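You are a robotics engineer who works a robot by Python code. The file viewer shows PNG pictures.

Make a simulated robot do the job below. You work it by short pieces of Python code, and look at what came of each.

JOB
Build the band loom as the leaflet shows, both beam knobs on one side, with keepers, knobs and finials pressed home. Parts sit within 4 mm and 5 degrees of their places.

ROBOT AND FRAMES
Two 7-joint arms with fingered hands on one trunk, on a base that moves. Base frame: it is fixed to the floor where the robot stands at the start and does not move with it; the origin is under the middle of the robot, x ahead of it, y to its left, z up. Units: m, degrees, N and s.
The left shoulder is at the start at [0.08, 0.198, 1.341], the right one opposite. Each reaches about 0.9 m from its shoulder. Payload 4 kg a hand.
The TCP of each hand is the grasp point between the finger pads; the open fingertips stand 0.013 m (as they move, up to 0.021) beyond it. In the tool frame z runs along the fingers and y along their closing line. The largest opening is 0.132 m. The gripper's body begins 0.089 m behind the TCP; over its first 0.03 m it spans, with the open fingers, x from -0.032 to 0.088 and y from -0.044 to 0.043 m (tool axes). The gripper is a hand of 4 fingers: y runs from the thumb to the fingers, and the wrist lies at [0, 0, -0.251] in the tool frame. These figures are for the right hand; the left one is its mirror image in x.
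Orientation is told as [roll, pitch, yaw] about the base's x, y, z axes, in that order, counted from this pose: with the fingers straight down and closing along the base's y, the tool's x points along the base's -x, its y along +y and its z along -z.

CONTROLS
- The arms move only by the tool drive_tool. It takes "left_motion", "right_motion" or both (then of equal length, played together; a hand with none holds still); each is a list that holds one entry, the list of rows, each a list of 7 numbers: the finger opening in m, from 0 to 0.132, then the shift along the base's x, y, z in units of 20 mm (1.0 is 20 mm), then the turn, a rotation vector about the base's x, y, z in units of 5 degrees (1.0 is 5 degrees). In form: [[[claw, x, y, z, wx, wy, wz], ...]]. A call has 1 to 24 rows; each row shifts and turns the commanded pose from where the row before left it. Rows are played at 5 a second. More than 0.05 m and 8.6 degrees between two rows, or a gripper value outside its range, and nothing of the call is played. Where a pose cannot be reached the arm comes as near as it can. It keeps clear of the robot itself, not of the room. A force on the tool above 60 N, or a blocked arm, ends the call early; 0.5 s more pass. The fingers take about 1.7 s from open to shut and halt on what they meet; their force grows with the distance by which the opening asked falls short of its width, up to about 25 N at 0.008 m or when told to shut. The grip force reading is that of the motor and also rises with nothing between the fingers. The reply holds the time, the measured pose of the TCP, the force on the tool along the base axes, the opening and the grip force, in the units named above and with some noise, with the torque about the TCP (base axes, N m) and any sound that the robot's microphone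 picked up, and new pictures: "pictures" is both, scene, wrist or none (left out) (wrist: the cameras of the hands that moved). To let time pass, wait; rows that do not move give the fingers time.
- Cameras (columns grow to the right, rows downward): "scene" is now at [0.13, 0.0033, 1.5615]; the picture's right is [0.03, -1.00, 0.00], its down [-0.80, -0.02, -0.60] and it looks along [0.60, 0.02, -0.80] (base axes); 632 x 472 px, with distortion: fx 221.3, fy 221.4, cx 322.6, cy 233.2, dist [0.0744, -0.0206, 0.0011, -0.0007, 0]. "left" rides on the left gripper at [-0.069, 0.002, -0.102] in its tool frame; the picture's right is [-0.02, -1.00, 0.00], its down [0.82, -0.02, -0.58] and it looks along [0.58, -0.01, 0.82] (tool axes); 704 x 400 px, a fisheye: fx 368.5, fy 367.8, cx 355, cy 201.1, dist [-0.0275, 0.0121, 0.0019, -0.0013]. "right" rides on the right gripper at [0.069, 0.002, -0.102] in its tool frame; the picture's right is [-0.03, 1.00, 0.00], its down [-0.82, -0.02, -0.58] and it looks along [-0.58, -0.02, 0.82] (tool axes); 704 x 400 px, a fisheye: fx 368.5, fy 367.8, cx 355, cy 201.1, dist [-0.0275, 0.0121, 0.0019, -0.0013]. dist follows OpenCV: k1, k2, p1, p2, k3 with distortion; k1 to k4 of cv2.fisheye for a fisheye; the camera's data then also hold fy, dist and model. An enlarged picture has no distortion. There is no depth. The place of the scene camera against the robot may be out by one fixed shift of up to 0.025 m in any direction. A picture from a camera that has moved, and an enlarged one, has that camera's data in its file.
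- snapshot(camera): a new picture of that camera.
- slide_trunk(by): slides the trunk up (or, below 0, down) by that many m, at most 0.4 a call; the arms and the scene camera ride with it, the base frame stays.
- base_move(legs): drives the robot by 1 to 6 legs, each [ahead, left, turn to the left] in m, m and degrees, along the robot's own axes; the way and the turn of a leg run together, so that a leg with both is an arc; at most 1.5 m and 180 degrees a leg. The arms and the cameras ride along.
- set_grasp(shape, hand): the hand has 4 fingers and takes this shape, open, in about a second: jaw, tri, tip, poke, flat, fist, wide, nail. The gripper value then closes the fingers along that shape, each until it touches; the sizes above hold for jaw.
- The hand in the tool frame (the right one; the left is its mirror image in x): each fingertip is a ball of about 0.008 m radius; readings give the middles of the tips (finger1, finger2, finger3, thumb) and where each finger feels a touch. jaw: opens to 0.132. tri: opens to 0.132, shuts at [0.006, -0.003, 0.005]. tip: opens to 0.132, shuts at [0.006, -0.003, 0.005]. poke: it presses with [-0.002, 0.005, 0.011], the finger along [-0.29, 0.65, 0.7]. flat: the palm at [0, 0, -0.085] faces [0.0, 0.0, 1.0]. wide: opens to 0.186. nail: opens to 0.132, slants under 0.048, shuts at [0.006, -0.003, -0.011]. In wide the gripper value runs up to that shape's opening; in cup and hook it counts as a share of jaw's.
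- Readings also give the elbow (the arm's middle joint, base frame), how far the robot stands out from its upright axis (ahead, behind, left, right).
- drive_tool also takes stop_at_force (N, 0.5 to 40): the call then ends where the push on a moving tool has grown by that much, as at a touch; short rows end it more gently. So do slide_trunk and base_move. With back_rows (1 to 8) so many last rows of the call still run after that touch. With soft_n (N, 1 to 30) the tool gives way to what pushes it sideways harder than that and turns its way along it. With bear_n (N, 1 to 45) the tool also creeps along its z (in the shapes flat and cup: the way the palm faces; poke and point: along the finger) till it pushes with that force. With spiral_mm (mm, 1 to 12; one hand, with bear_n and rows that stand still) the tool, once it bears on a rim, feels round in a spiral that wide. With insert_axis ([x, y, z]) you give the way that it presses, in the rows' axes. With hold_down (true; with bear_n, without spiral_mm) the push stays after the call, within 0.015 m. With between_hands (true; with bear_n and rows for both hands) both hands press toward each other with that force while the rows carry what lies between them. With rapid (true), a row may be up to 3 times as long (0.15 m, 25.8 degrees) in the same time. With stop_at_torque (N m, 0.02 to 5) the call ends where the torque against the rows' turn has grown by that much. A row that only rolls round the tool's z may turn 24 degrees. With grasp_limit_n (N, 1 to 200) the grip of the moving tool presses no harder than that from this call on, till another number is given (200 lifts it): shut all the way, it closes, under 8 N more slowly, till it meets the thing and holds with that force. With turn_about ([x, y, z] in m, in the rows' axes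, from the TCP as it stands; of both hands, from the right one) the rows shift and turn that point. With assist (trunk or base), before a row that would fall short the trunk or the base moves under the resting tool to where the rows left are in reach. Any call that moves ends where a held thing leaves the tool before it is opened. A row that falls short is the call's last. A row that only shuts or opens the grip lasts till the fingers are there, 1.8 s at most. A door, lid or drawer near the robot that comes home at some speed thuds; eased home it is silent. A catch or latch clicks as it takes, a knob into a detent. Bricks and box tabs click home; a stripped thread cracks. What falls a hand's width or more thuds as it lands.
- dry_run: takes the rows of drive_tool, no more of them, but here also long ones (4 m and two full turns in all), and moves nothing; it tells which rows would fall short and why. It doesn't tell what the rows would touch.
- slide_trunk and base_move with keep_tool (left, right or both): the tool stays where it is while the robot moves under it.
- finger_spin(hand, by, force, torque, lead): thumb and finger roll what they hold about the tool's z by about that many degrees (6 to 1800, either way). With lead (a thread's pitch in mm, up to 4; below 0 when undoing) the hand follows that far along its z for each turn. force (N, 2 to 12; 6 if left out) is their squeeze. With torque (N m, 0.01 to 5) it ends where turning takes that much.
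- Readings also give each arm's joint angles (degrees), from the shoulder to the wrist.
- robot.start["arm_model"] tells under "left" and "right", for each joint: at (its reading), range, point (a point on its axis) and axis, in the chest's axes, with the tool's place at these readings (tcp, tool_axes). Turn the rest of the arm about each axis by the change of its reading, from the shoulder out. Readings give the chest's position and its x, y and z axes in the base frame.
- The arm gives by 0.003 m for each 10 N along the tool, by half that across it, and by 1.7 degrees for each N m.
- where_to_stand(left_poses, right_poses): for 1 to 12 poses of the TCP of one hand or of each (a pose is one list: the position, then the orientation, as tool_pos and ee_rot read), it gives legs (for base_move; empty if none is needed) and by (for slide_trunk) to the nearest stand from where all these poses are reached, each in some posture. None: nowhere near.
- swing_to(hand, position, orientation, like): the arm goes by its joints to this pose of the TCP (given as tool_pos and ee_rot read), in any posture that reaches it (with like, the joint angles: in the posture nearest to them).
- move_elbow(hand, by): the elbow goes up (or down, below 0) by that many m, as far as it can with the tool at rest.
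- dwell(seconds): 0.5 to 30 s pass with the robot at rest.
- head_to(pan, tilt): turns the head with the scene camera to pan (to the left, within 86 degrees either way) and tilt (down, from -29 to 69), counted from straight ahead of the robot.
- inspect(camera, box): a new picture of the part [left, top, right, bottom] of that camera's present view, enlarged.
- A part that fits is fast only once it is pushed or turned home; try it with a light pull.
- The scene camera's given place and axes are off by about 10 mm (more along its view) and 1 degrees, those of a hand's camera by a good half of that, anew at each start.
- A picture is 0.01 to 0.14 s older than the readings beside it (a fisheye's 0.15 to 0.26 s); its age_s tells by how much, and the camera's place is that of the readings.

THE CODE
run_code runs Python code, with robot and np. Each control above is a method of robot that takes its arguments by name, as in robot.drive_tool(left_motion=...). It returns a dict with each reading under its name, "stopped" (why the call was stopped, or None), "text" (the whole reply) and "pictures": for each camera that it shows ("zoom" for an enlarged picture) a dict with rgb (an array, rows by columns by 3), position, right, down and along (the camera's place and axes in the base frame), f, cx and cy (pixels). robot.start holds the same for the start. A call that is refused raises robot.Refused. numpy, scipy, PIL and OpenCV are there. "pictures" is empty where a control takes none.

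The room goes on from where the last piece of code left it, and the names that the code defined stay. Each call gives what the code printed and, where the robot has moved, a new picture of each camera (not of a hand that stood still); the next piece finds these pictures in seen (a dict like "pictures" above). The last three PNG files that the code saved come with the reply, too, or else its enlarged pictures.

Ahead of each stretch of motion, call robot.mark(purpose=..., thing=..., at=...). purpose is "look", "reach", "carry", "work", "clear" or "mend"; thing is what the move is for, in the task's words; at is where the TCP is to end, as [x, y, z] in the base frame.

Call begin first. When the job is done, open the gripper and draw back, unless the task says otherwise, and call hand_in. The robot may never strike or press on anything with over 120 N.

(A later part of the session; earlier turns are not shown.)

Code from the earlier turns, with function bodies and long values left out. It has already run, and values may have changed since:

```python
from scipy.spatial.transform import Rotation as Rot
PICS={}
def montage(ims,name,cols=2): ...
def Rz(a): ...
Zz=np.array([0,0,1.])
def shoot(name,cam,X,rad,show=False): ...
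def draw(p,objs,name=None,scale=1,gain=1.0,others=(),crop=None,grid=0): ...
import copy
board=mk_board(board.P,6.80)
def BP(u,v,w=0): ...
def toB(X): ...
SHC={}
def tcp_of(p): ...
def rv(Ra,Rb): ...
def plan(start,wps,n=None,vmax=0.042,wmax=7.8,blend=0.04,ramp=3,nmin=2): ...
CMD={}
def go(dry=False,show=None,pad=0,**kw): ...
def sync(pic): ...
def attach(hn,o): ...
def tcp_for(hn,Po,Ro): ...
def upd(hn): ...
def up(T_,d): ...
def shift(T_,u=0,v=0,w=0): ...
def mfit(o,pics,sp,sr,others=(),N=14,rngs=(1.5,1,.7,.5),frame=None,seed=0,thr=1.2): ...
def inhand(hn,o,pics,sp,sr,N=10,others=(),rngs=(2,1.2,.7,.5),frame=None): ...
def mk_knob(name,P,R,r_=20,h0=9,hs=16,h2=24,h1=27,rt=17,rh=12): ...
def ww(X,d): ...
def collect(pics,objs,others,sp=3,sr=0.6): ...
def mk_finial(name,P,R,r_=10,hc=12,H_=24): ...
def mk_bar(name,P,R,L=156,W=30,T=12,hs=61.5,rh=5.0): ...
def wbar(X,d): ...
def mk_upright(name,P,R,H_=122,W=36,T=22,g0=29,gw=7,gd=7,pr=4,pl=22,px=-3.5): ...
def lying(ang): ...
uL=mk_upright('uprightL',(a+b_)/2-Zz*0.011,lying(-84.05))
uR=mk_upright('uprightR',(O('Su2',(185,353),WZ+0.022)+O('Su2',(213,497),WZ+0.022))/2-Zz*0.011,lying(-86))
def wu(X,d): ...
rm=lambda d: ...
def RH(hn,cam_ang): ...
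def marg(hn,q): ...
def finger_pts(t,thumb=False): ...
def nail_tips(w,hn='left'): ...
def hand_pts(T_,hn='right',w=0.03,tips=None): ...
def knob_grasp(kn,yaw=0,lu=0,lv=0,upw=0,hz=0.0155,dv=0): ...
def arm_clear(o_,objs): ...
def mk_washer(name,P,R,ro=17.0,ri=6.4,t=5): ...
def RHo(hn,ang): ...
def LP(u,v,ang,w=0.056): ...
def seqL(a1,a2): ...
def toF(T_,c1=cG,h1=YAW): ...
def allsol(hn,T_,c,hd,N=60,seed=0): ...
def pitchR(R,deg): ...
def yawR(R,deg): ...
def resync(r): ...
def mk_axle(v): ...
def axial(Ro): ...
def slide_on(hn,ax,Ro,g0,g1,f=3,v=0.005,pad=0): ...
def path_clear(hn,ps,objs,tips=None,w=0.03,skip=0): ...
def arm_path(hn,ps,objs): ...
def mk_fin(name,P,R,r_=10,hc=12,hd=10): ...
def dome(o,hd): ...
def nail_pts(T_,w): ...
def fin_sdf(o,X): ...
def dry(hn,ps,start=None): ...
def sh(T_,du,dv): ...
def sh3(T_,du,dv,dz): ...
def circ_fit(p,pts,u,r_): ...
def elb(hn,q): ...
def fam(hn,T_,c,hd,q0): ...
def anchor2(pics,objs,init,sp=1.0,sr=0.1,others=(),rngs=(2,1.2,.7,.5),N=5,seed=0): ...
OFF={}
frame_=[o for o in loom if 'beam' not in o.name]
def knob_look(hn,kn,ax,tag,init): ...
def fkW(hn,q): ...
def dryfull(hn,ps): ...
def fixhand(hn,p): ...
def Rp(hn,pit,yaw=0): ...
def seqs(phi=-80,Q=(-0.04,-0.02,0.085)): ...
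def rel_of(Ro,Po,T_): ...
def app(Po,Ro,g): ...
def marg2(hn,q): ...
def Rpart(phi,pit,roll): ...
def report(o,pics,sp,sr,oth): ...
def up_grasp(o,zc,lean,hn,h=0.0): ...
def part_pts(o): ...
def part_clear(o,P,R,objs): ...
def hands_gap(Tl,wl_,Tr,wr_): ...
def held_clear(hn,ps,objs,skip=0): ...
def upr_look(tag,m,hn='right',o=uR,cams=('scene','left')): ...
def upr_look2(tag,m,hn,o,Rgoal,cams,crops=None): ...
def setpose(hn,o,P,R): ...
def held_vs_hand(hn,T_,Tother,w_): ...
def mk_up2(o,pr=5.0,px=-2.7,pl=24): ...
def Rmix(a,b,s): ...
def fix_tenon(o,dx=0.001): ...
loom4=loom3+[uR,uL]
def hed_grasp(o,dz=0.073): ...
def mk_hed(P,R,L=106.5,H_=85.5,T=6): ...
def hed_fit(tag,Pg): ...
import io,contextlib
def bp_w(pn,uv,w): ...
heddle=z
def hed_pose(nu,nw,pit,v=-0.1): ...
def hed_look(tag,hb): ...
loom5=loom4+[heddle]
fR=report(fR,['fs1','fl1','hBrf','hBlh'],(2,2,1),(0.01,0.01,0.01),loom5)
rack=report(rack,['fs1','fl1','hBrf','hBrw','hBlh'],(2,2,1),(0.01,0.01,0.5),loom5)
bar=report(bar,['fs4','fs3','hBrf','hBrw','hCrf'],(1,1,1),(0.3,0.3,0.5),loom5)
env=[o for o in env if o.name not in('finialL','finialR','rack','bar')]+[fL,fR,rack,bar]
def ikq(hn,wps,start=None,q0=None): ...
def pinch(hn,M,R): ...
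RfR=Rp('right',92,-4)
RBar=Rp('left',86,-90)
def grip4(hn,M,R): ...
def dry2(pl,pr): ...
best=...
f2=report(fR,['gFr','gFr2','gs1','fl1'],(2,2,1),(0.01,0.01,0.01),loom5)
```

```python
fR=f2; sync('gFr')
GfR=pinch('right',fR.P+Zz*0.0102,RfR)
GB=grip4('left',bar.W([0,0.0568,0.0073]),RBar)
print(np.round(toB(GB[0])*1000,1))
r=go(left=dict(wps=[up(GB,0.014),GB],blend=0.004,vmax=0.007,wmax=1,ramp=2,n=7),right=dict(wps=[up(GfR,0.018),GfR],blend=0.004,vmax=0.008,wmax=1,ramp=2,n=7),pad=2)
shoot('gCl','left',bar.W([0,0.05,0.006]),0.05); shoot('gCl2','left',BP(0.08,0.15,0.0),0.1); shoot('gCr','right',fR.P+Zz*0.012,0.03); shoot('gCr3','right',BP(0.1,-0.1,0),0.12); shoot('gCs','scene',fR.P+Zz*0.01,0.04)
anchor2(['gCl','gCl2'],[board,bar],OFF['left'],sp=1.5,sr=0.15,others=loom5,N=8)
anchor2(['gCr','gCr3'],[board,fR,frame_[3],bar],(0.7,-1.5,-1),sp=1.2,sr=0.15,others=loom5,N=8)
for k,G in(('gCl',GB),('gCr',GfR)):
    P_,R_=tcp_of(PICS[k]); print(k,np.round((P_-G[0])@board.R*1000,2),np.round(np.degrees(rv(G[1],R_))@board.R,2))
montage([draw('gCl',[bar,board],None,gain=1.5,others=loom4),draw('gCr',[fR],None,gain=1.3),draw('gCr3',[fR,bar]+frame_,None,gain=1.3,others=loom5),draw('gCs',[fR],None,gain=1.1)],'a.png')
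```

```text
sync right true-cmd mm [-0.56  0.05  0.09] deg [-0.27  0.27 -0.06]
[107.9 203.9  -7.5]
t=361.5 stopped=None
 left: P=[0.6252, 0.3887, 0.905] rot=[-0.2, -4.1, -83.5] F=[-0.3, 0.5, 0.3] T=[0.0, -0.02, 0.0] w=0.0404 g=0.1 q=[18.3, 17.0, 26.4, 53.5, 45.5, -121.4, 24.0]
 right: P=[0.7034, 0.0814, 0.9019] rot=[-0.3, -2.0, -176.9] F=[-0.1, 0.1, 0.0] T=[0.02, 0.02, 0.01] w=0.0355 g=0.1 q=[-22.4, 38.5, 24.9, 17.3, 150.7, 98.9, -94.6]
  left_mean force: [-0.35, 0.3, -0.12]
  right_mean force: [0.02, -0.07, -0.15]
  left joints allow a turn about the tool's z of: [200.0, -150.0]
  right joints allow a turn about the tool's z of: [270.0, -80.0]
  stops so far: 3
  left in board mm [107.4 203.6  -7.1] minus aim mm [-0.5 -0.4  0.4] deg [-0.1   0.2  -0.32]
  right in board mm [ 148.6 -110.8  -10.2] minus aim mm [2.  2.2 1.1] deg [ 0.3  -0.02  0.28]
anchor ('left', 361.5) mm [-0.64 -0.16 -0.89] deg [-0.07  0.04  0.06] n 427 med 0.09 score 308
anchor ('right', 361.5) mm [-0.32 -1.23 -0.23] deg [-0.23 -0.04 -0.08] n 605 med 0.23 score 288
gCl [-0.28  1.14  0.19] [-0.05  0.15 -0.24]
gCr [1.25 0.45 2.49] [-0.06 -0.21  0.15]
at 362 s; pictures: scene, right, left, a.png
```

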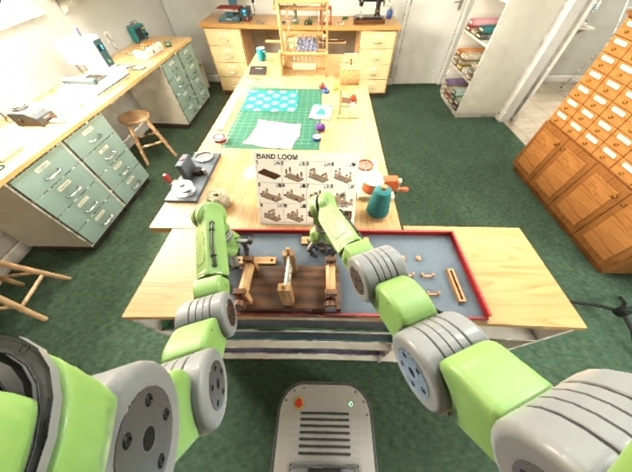

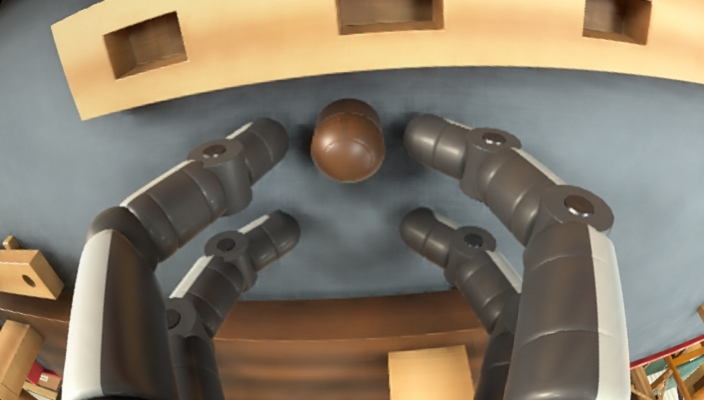

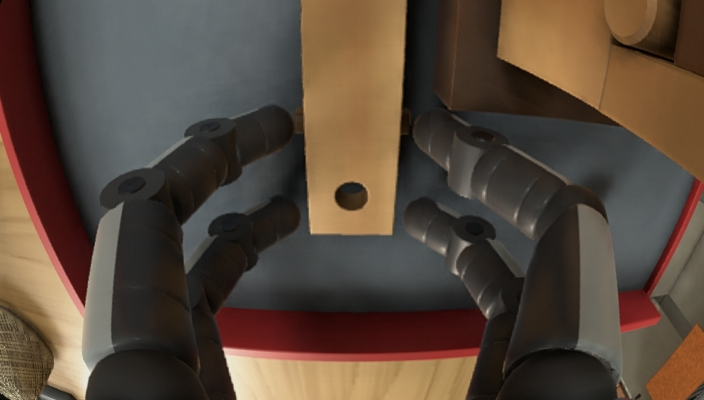

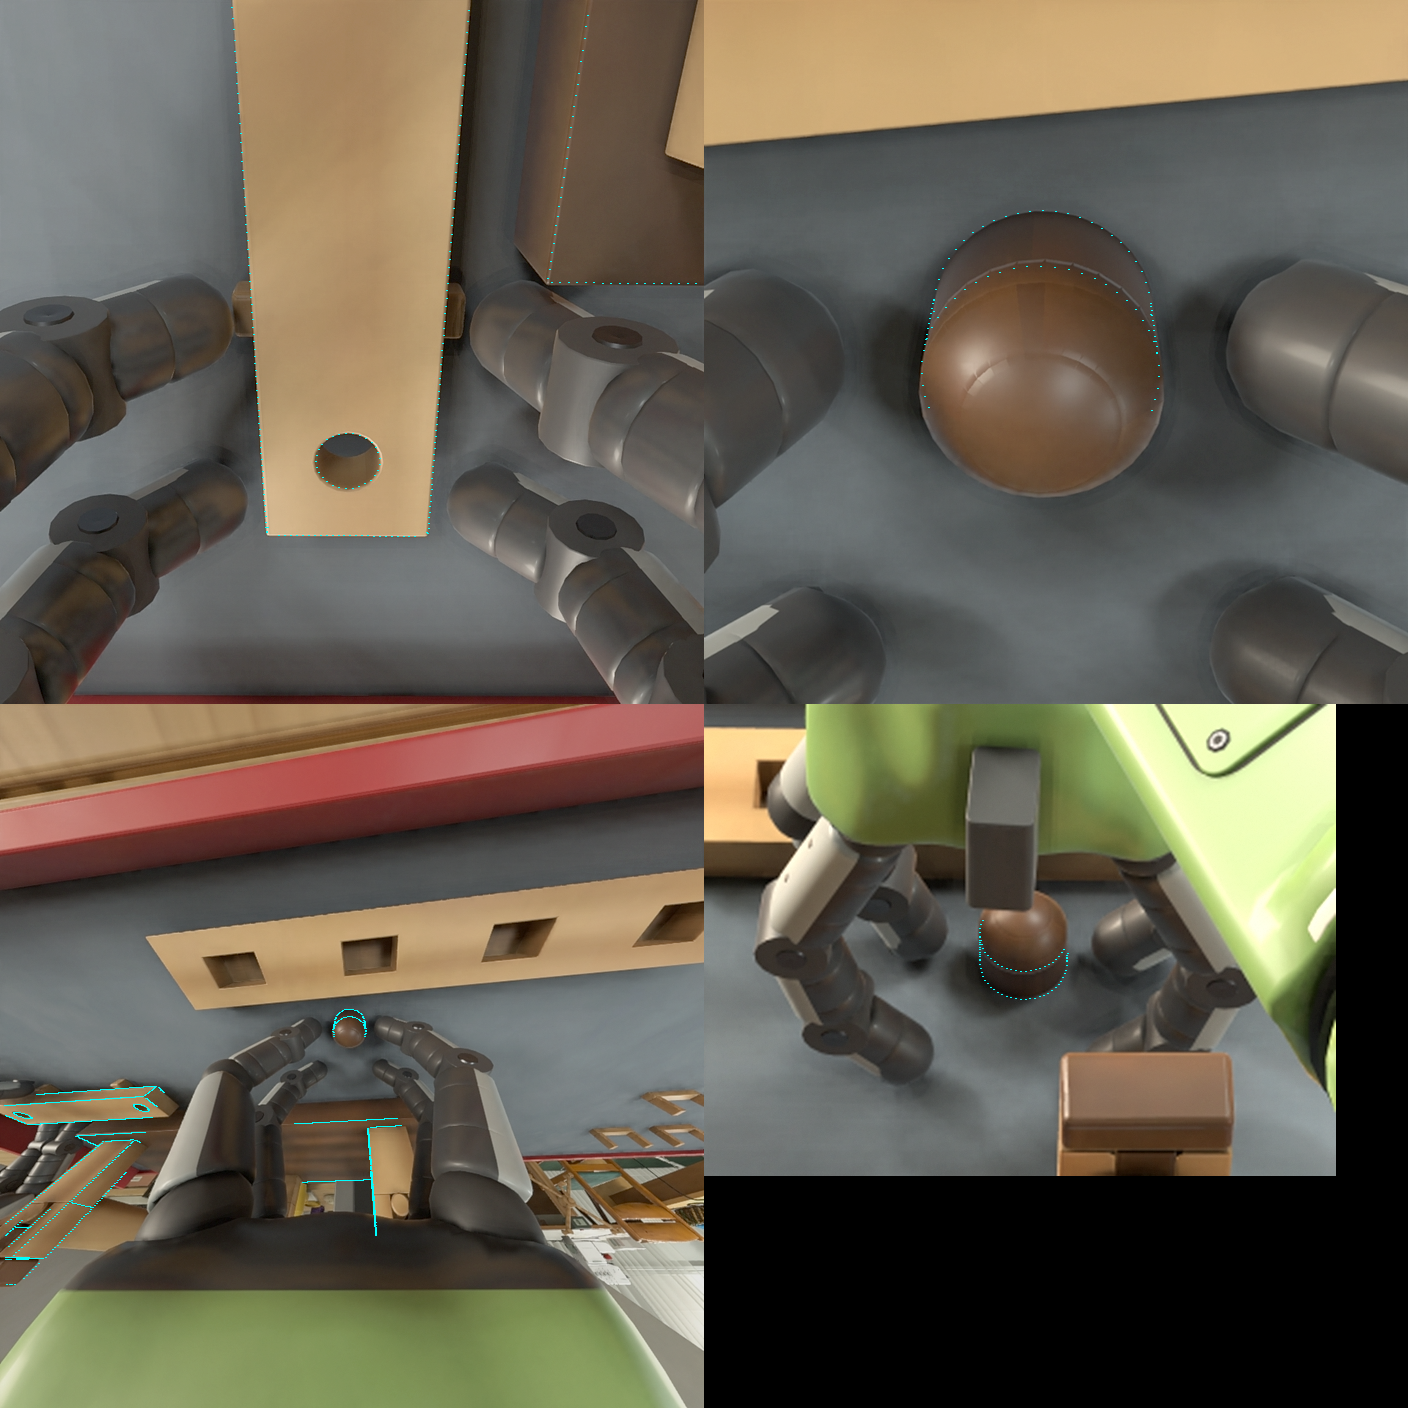

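```python
CMD['left']=tcp_of(PICS['gCl']); P_,R_=tcp_of(PICS['gCr']); CMD['right']=(P_-Zz*0.0007,R_)
GB2=shift(GB,0,-0.0002,-0.0002) if True else GB
print(np.round(toB(GB2[0])*1000,1))
r=go(left=dict(poses=[GB2]*6,claw=[0.039,0.036,0,0,0,0]),right=dict(poses=[GfR]*6,claw=[0.036,0.033,0,0,0,0]))
print(r['left_touch'],r['left_fingertips']); print(r['right_touch'],r['right_fingertips'])
shoot('gDl','left',bar.W([0,0.05,0.006]),0.05); shoot('gDl2','left',BP(0.08,0.15,0.0),0.1); shoot('gDr','right',fR.P+Zz*0.012,0.03); shoot('gDs','scene',fR.P+Zz*0.01,0.04)
montage([draw('gDl',[bar,board],None,gain=1.5,others=loom4),draw('gDl2',[bar,board],None,gain=1.5,others=loom4),draw('gDr',[fR],None,gain=1.3),draw('gDs',[fR],None,gain=1.1)],'a.png')
```

```text
[107.9 203.7  -7.7]
t=364.1 stopped=None
 left: P=[0.6261, 0.3887, 0.9046] rot=[0.3, -4.1, -82.9] F=[1.6, -0.3, 3.4] T=[-0.06, 0.02, 0.07] w=0.0277 g=16.0 q=[18.3, 16.7, 26.6, 53.8, 45.6, -121.1, 24.4]
 right: P=[0.7011, 0.0787, 0.9019] rot=[-0.3, -1.9, -176.9] F=[0.2, -0.1, 0.3] T=[0.05, -0.05, 0.05] w=0.0105 g=14.0 q=[-22.4, 37.5, 25.9, 17.7, 150.6, 99.2, -94.7]
  left_mean force: [1.38, 0.6, 1.83]
  left_touch: [[-0.0179, 0.0162, 0.0057], [0.0179, 0.0153, 0.0043], [0.0181, -0.015, 0.0051], [-0.0183, -0.0166, 0.0056]]
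  right_mean force: [-0.12, 0.01, 1.52]
  right_touch: [[0.0192, 0.0107, 0.0042], None, None, [0.0194, -0.0112, 0.0059]]
  left joints allow a turn about the tool's z of: [200.0, -150.0]
  right joints allow a turn about the tool's z of: [270.0, -80.0]
  stops so far: 3
  left in board mm [108.3 203.5  -7.5] minus aim mm [ 0.4 -0.3  0.2] deg [-0.1  -0.3   0.31]
  right in board mm [ 146.  -113.2  -10.2] minus aim mm [-0.6 -0.2  1.1] deg [ 0.29 -0.12  0.28]
[[-0.0179, 0.0162, 0.0057], [0.0179, 0.0153, 0.0043], [0.0181, -0.015, 0.0051], [-0.0183, -0.0166, 0.0056]] [[-0.0181, 0.0196, 0.0044], [0.0176, 0.0199, 0.0052], [0.018, -0.0202, 0.0052], [-0.0179, -0.0199, 0.0048]]
[[0.0192, 0.0107, 0.0042], None, None, [0.0194, -0.0112, 0.0059]] [[0.0189, 0.0164, 0.0037], [-0.0177, 0.0068, 0.0046], [-0.0175, -0.0039, 0.0056], [0.0176, -0.0159, 0.0047]]
at 364 s; pictures: scene, right, left, a.png
```

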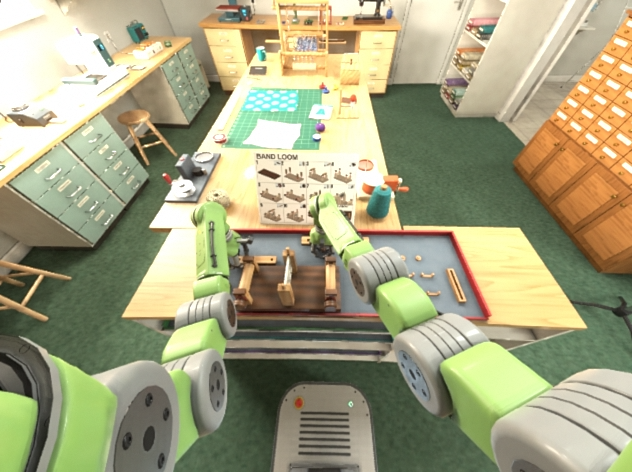

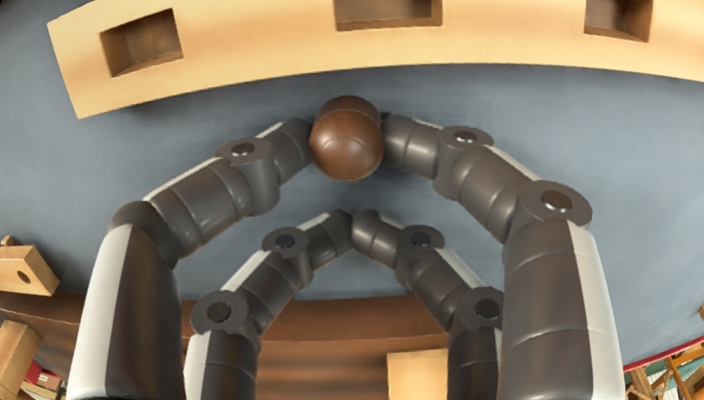

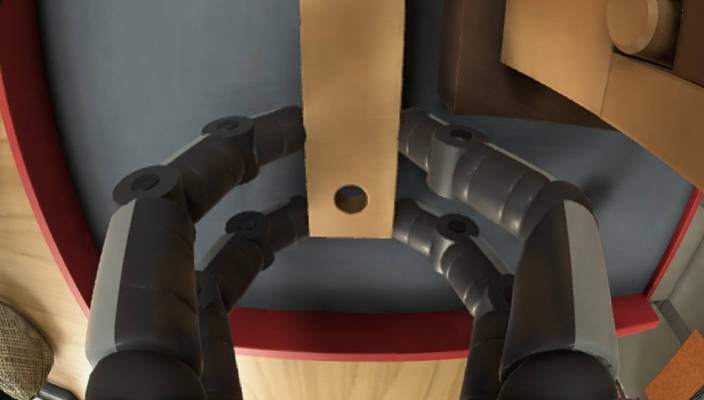

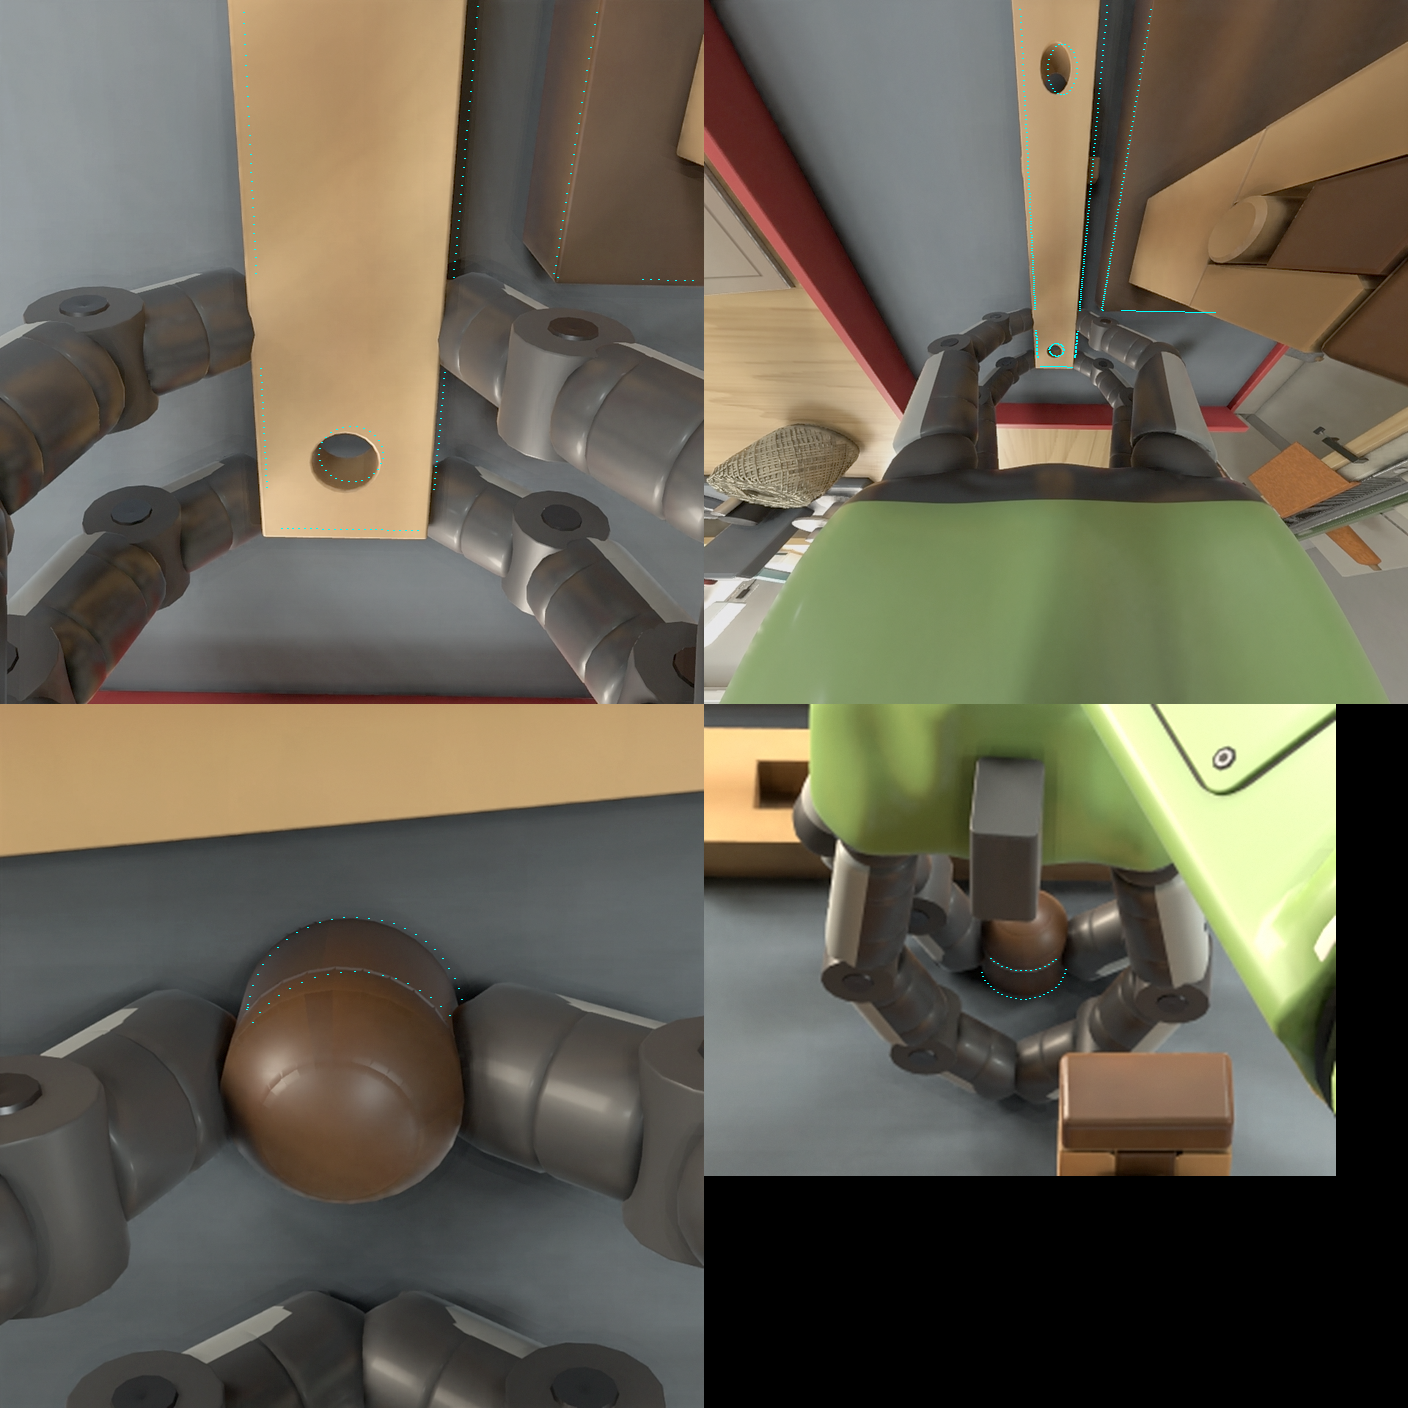

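```python
bar0=copy.copy(bar); fR0=copy.copy(fR)
shoot('gDl3','left',bar.W([0,-0.03,0.006]),0.06)
inhand('left',bar,['gDl','gDl2','gDl3'],(1,1,1),(0.7,0.7,0.7),N=10)
inhand('right',fR,['gDr'],(1,1,0.7),(1,1,0.01),N=10)
print(np.round(np.degrees(rv(board.R,bar.R))@board.R,2),np.round(np.degrees(rv(board.R,fR.R))@board.R,2))
RBg=Rz(-90)@board.R
print(np.round(RBg.T@board.R,2))
BG=BP(0,0,0.122)
Tb=tcp_for('left',BG+Zz*0.029,RBg)
T0=CMD['left']
pl=plan(T0,[up(T0,0.135),(BP(0.095,0.12,0.175),Rmix(T0[1],Tb[1],0.4)),up(Tb,0.006),Tb],blend=0.035,ramp=4)
T1=CMD['right']; waitR=(BP(-0.02,-0.19,0.17),Rp('right',92,-80))
pr=plan(T1,[up(T1,0.15),waitR],blend=0.05,ramp=4,n=len(pl))
objs=[o for o in env if o.name not in('bar','finialR')]+[uL,uR,heddle]
print(len(pl),len(pr))
print(held_clear('left',pl,objs,skip=1)); print(path_clear('left',pl,objs,w=0.03,skip=1))
print(held_clear('right',pr,objs,skip=1)); print(path_clear('right',pr,objs,w=0.02,skip=1))
print('gap',min(hands_gap(a_,0.03,b_,0.02) for a_,b_ in zip(pl,pr)))
o=arm_path('right',pr,objs); o=arm_path('left',pl,objs)
print(dry2(pl+plan(Tb,[up(Tb,-0.03)]),pr))
montage([draw('gDl',[bar],None,gain=1.5),draw('gDr',[fR],None,gain=1.3)],'a.png')
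```

```text
score 0.819 mm [ 0.73 -0.05 -0.78] deg [0.63 0.65 0.37]
   score 0.819 mm [ 0.75 -0.03 -0.77] deg [0.59 0.54 0.37]
   score 0.819 mm [ 0.68 -0.01 -0.75] deg [0.55 0.96 0.37]
 in hand mm [-55.99   0.79  16.39]
   score 0.835 mm [ 0.73 -0.7   0.1 ] deg [-0.61  1.17  0.01]
   score 0.816 mm [ 0.84 -0.73  0.11] deg [-1.    0.57  0.01]
   score 0.802 mm [ 0.65 -0.71 -0.45] deg [-0.87  0.32  0.01]
 in hand mm [19.43  0.65 14.76]
[0.51 0.59 0.42] [-0.6   1.17  0.02]
[[ 0. -1.  0.]
 [ 1.  0.  0.]
 [ 0.  0.  1.]]
19 19
{'board': (13.8, 1), 'post1': (26.7, 1), 'beam1': (24.4, 3), 'k2': (27.0, 3), 'uprightR': (14.1, 7), 'uprightL': (17.5, 14)}
{'board': (6.6, 1), 'post1': (18.7, 1), 'beam1': (22.1, 1), 'k2': (19.4, 2), 'uprightR': (16.2, 14)}
{'rack': (13.6, 1)}
{'rack': (18.8, 1)}
gap 100.6
 worst 0.2 min margin 1 arm clear 109 end q [-20. -29.  94.  52. 114. 158. -57.] max dq 8.0
 worst 0.2 min margin 1 arm clear 76 end q [  -8.   -6.   81.   39.   74. -163.   -8.] max dq 9.0
every row is in reach
at 364 s; pictures: scene, a.png
```

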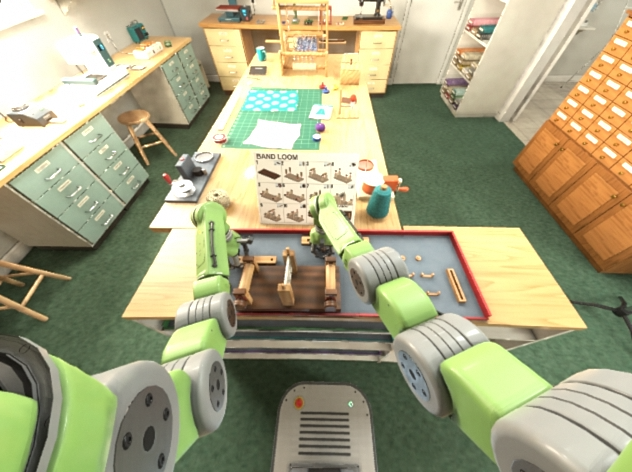

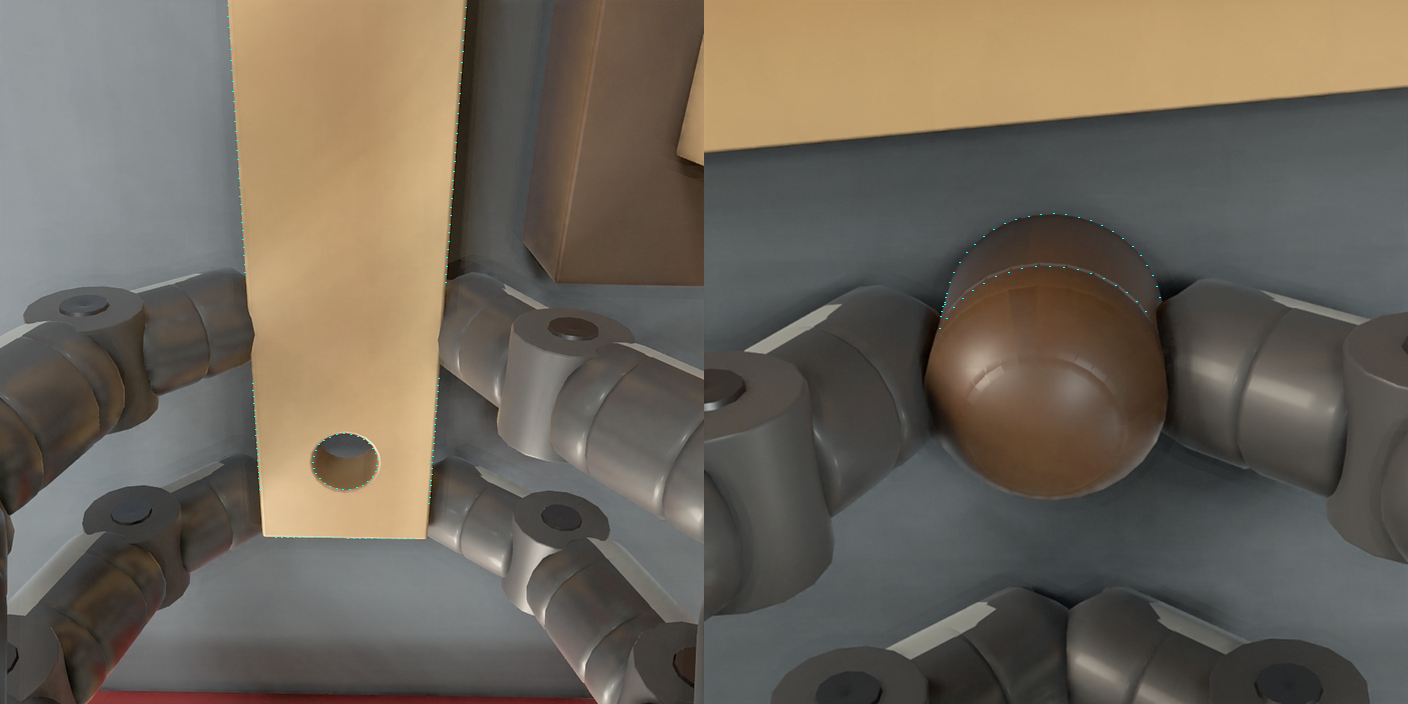

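```python
fR.R=Rot.from_rotvec(0.5*rv(board.R,fR.R)).as_matrix()@board.R; attach('right',fR)
waitR=(BP(0.06,-0.2,0.135),Rp('right',92,-65))
pr=plan(T1,[up(T1,0.12),waitR],blend=0.05,ramp=4,n=len(pl))
print(ikq('right',[up(T1,0.12),waitR]), held_clear('right',pr,objs,skip=3),path_clear('right',pr,objs,w=0.02,skip=3))
for yaw in(-60,-90,-120,-150):
    Tf=tcp_for('right',BP(-0.062,0,0.150),Rz(yaw+4)@board.R)
    ps=pr+plan(waitR,[up(Tf,0.01),Tf,up(Tf,-0.016)])
    print(yaw,ikq('right',[up(T1,0.12),waitR,up(Tf,0.01),Tf]),'|',dryfull('right',ps))
```

```text
in hand mm [19.43  0.65 14.76]
worst 0.1 minmarg 12 end [-15.  -8.  77.  39. 129. 138. -62.] marg 18 elbow [220.0, -159.0, -194.0] [56.0, -204.0, -166.0] {} {'k1': (23.8, 10)}
-60 worst 0.1 minmarg 12 end [-49.  -6.  76.  42. 123. 146. -40.] marg 18 elbow [181.0, -83.0, -188.0] [68.0, -210.0, -167.0] | every row is in reach
-90 worst 0.1 minmarg 12 end [-48.  -2.  70.  47. 120. 149. -13.] marg 15 elbow [187.0, -77.0, -198.0] [75.0, -203.0, -168.0] | every row is in reach
-120 worst 0.1 minmarg 10 end [-47.   1.  64.  52. 116. 153.  13.] marg 11 elbow [193.0, -73.0, -207.0] [80.0, -196.0, -168.0] | every row is in reach
-150 worst 0.2 minmarg 4 end [-47.   3.  59.  56. 110. 159.  36.] marg 5 elbow [197.0, -72.0, -216.0] [84.0, -192.0, -168.0] | every row is in reach
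at 364 s; pictures: scene
```

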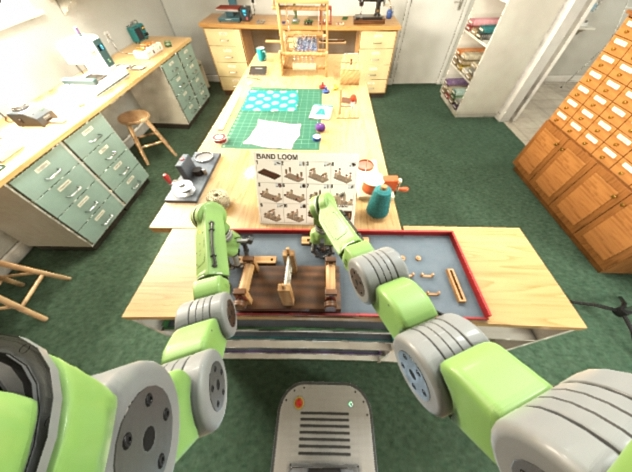

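```python
print('gap',min(hands_gap(a_,0.03,b_,0.02) for a_,b_ in zip(pl,pr)))
robot.mark(purpose='carry',thing='top bar',at=tcp_for('left',BG,RBg)[0].tolist())
r=go(left=dict(poses=pl),right=dict(poses=pr),pad=2)
upd('left'); upd('right')
print(r['left_touch'],r['right_touch'])
def bar_shots(tag):
    shoot(tag+'l1','left',bar.W([0,0.055,0.006]),0.035); shoot(tag+'l2','left',BP(0.0,0,0.06),0.14); shoot(tag+'l3','left',bar.W([0,-0.03,0.006]),0.07)
    shoot(tag+'s1','scene',BP(-0.055,0,0.14),0.05); shoot(tag+'s2','scene',board.P+Zz*0.03,0.2); shoot(tag+'s3','scene',BP(0.0,0,0.14),0.09)
    shoot(tag+'r1','right',BP(0,0,0.13),0.1)
bar_shots('bA')
montage([draw('bA'+k,[bar,uL,uR,heddle]+frame_,None,gain=1.2,others=loom5) for k in('l1','l2','s3','r1')],'a.png')
```

```text
gap 100.5
t=369.5 stopped=None
 left: P=[0.6, 0.1788, 1.0751] rot=[0.8, -4.5, -173.2] F=[0.0, -0.8, -0.1] T=[0.03, -0.01, -0.04] w=0.0271 g=15.9 q=[-8.0, -6.9, 78.5, 40.1, 69.1, -156.6, -13.5]
 right: P=[0.6232, -0.0174, 1.0471] rot=[0.1, -2.2, 121.9] F=[-0.3, -0.3, 0.1] T=[0.02, 0.02, -0.01] w=0.0104 g=13.6 q=[-15.7, -5.6, 68.9, 48.0, 124.4, 145.4, -66.9]
  left_mean force: [0.05, 0.09, -0.48]
  left_touch: [[-0.0179, 0.0154, 0.0042], [0.0177, 0.0148, 0.0052], [0.0183, -0.0146, 0.005], [-0.0182, -0.0141, 0.0048]]
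  right_mean force: [0.09, 0.03, -0.13]
  right_touch: [[0.0193, 0.011, 0.0042], None, None, [0.0166, -0.01, 0.0037]]
  left joints allow a turn about the tool's z of: [160.0, -190.0]
  right joints allow a turn about the tool's z of: [250.0, -110.0]
  stops so far: 3
  left in board mm [ 57.5  -1.9 163. ] minus aim mm [ 0.3 -2.4  0. ] deg [-0.21 -0.    0.47]
  right in board mm [  57.2 -199.4  135. ] minus aim mm [-2.8  0.6 -0. ] deg [0.14 0.18 0.09]
[[-0.0179, 0.0154, 0.0042], [0.0177, 0.0148, 0.0052], [0.0183, -0.0146, 0.005], [-0.0182, -0.0141, 0.0048]] [[0.0193, 0.011, 0.0042], None, None, [0.0166, -0.01, 0.0037]]
at 369 s; pictures: scene, right, left, a.png
```

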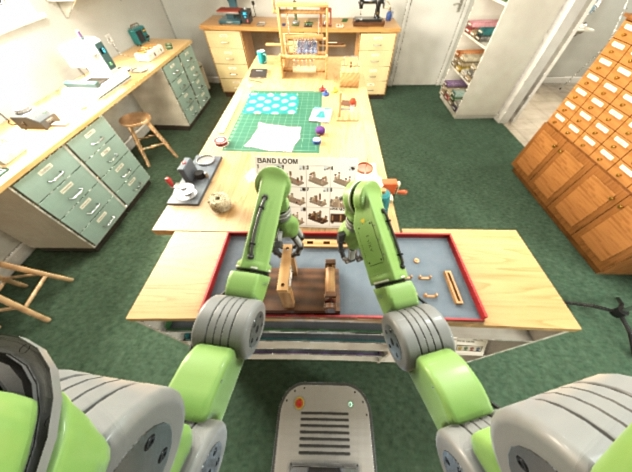

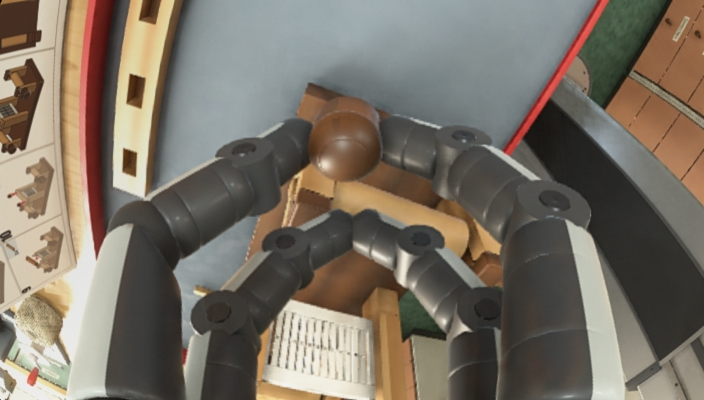

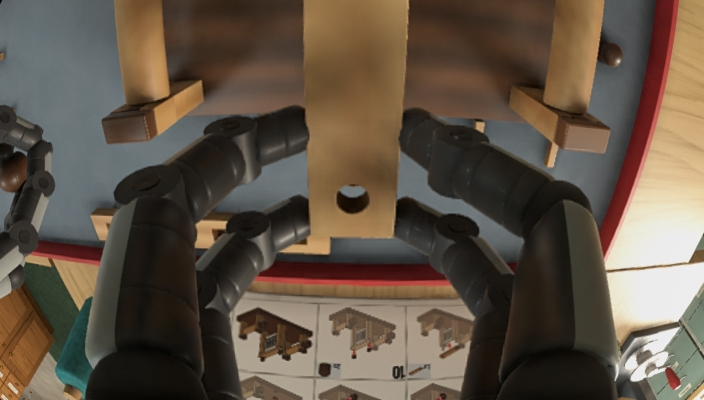

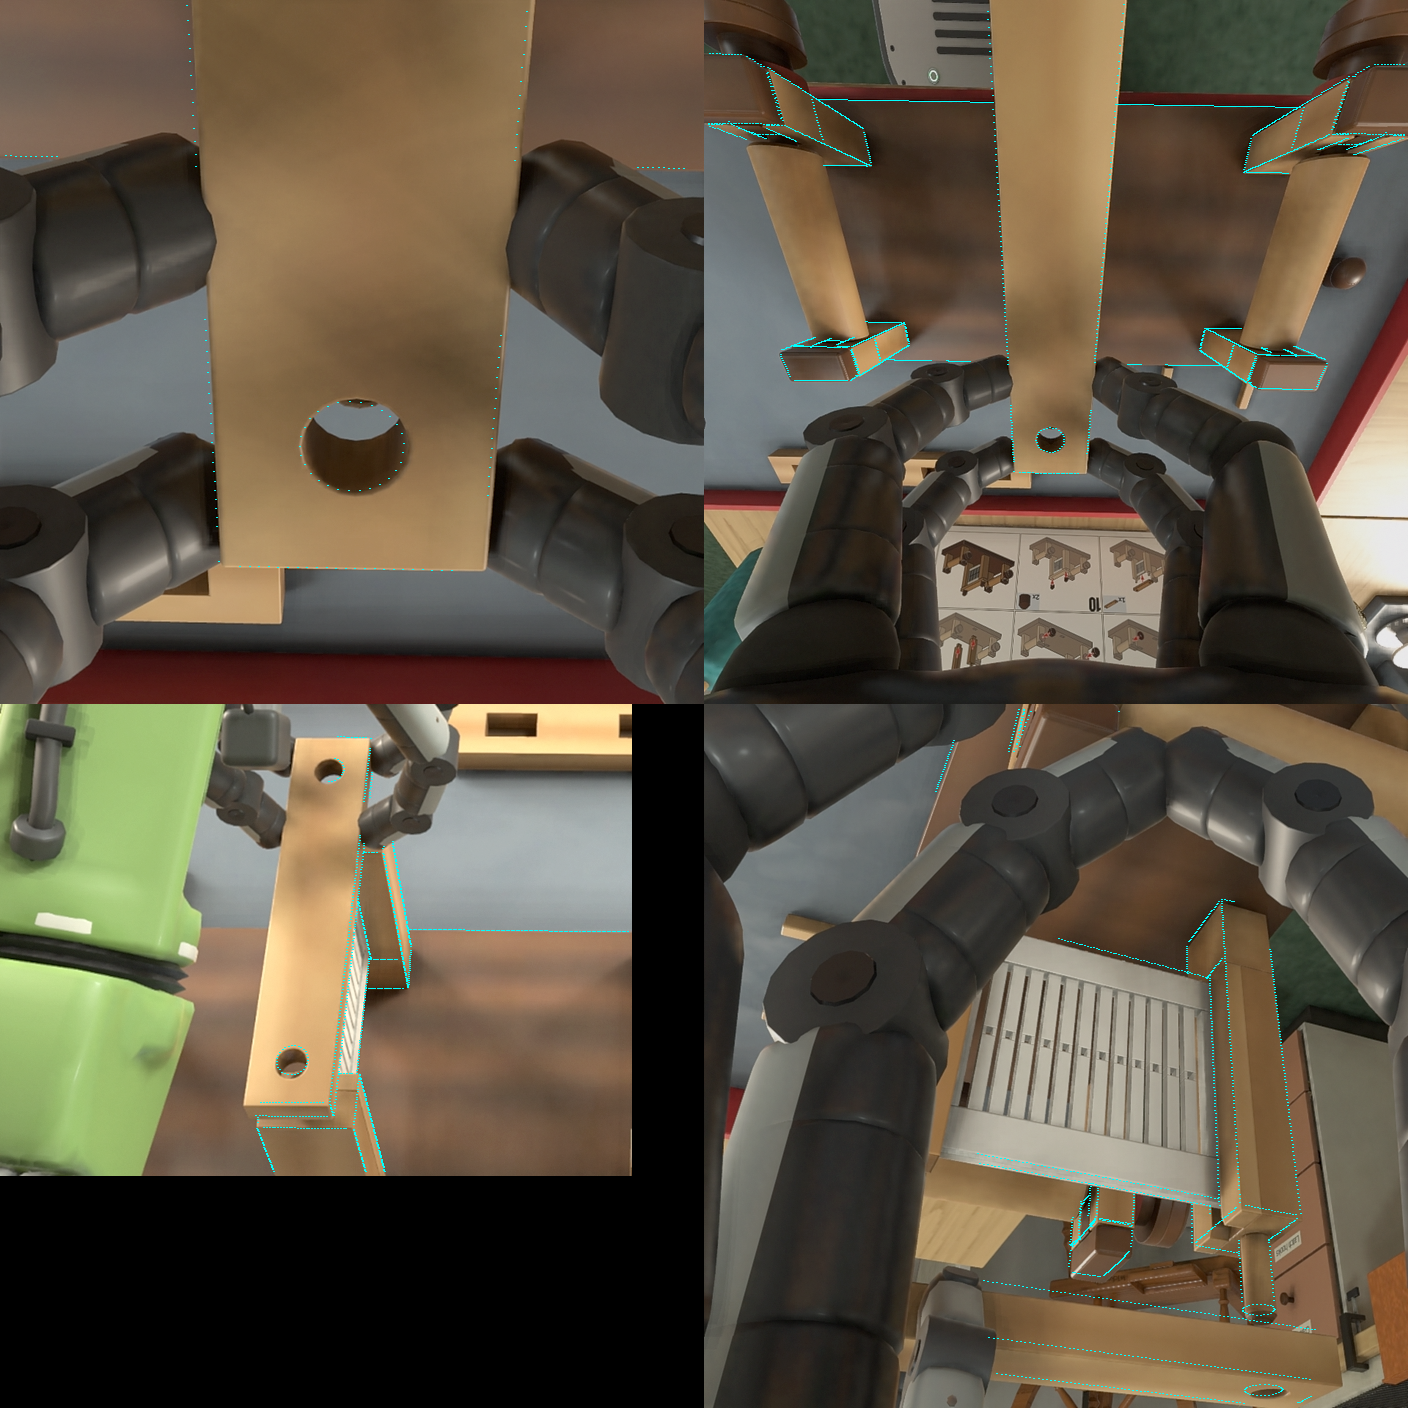

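```python
def best_anchor(pics,objs,inits,others,sp=1.2,sr=0.15,N=4,rngs=(2,1.2,.7,.5)):
    best=None; sh_=PICS[pics[0]]['shot']; cam=PICS[pics[0]]['cam']
    for ini in inits:
        with contextlib.redirect_stdout(io.StringIO()) as s_: anchor2(pics,objs,ini,sp=sp,sr=sr,others=others,N=N,rngs=rngs)
        t_=s_.getvalue().strip()
        try: sc=int(t_.split()[-1])
        except: continue
        if best is None or sc>best[0]: best=(sc,SHC[sh_].copy(),t_,OFF[cam].copy())
    SHC[sh_]=best[1]; OFF[cam]=best[3]; print(best[2])
INI=[(0,0,0),(2,0,0),(-2,0,0),(0,2,0),(0,-2,0),(0,0,2),(0,0,-2)]
def bar_look(tag,shots=True):
    if shots: bar_shots(tag)
    shoot(tag+'r2','right',BP(-0.06,0,0.14),0.04); shoot(tag+'r3','right',BP(0,-0.1,0.03),0.16)
    oth=loom5+[bar]
    best_anchor([tag+'l2',tag+'l3'],frame_,INI,oth)
    best_anchor([tag+'s2',tag+'s3'],frame_+[uL,uR],[OFF['scene'],(0,0,0)],oth)
    best_anchor([tag+'r1',tag+'r2',tag+'r3'],frame_+[uL,heddle],INI,oth)
    a=report(uL,[tag+'r1',tag+'r2',tag+'s1',tag+'s3'],(0.3,0.3,0.3),(0.7,0.7,0.7),oth)
    b=report(uR,[tag+'s3',tag+'s2'],(0.3,0.3,0.3),(0.7,0.7,0.7),oth)
    q=copy.copy(bar); mfit(q,[tag+k for k in('l1','l2','l3','s1','s3','r1','r2')],(1.5,1.5,1.5),(0.7,0.7,0.7),others=loom5,N=12,rngs=(2,1.2,.7,.5))
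    print('bar',np.round(toB(q.P)*1000,2),np.round(np.degrees(rv(RBg,q.R))@board.R,2))
    print(' near hole',np.round(toB(q.W([0,-0.062,0]))*1000,2),'peg',np.round(toB(a.W([-0.003,0,0.144]))*1000,2))
    print(' far hole',np.round(toB(q.W([0,0.062,0]))*1000,2),'peg',np.round(toB(b.W([-0.003,0,0.144]))*1000,2))
    montage([draw(tag+k,[q,a,b,heddle]+frame_,None,gain=1.2,others=loom5) for k in('l1','r2','s3','s1')],'a.png')
    return q,a,b
q,a,b=bar_look('bA',False)
```

```text
anchor ('left', 369.5) mm [-0.85 -0.77 -0.6 ] deg [ 0.05 -0.07  0.07] n 1983 med 0.16 score 1160
anchor ('scene', 369.5) mm [-2.05 -2.54 -0.74] deg [ 0.2  -0.15  0.  ] n 1428 med 0.21 score 702
anchor ('right', 369.5) mm [ 1.39 -1.07 -1.6 ] deg [-0.05  0.24 -0.07] n 1411 med 0.18 score 740
uprightL [-59.5  -0.2   0.4] turn [ 0.1 -0.  -0.3] score 0.74
uprightR [59.   0.1  0.3] turn [ 0.   0.1 -0.5] score 0.72
   score 0.756 mm [-1.24 -0.27 -0.1 ] deg [-0.79 -0.57 -0.02]
   score 0.756 mm [-1.24 -0.27 -0.1 ] deg [-0.81 -0.57 -0.02]
   score 0.756 mm [-1.25 -0.27 -0.1 ] deg [-0.81 -0.57 -0.02]
bar [ -1.24  -0.27 150.9 ] [-0.79 -0.57 -0.02]
 near hole [-63.24  -0.25 150.29] peg [-62.3  -0.2 144.4]
 far hole [ 60.75  -0.29 151.52] peg [ 62.41  -0.02 144.33]
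at 369 s; pictures: a.png
```

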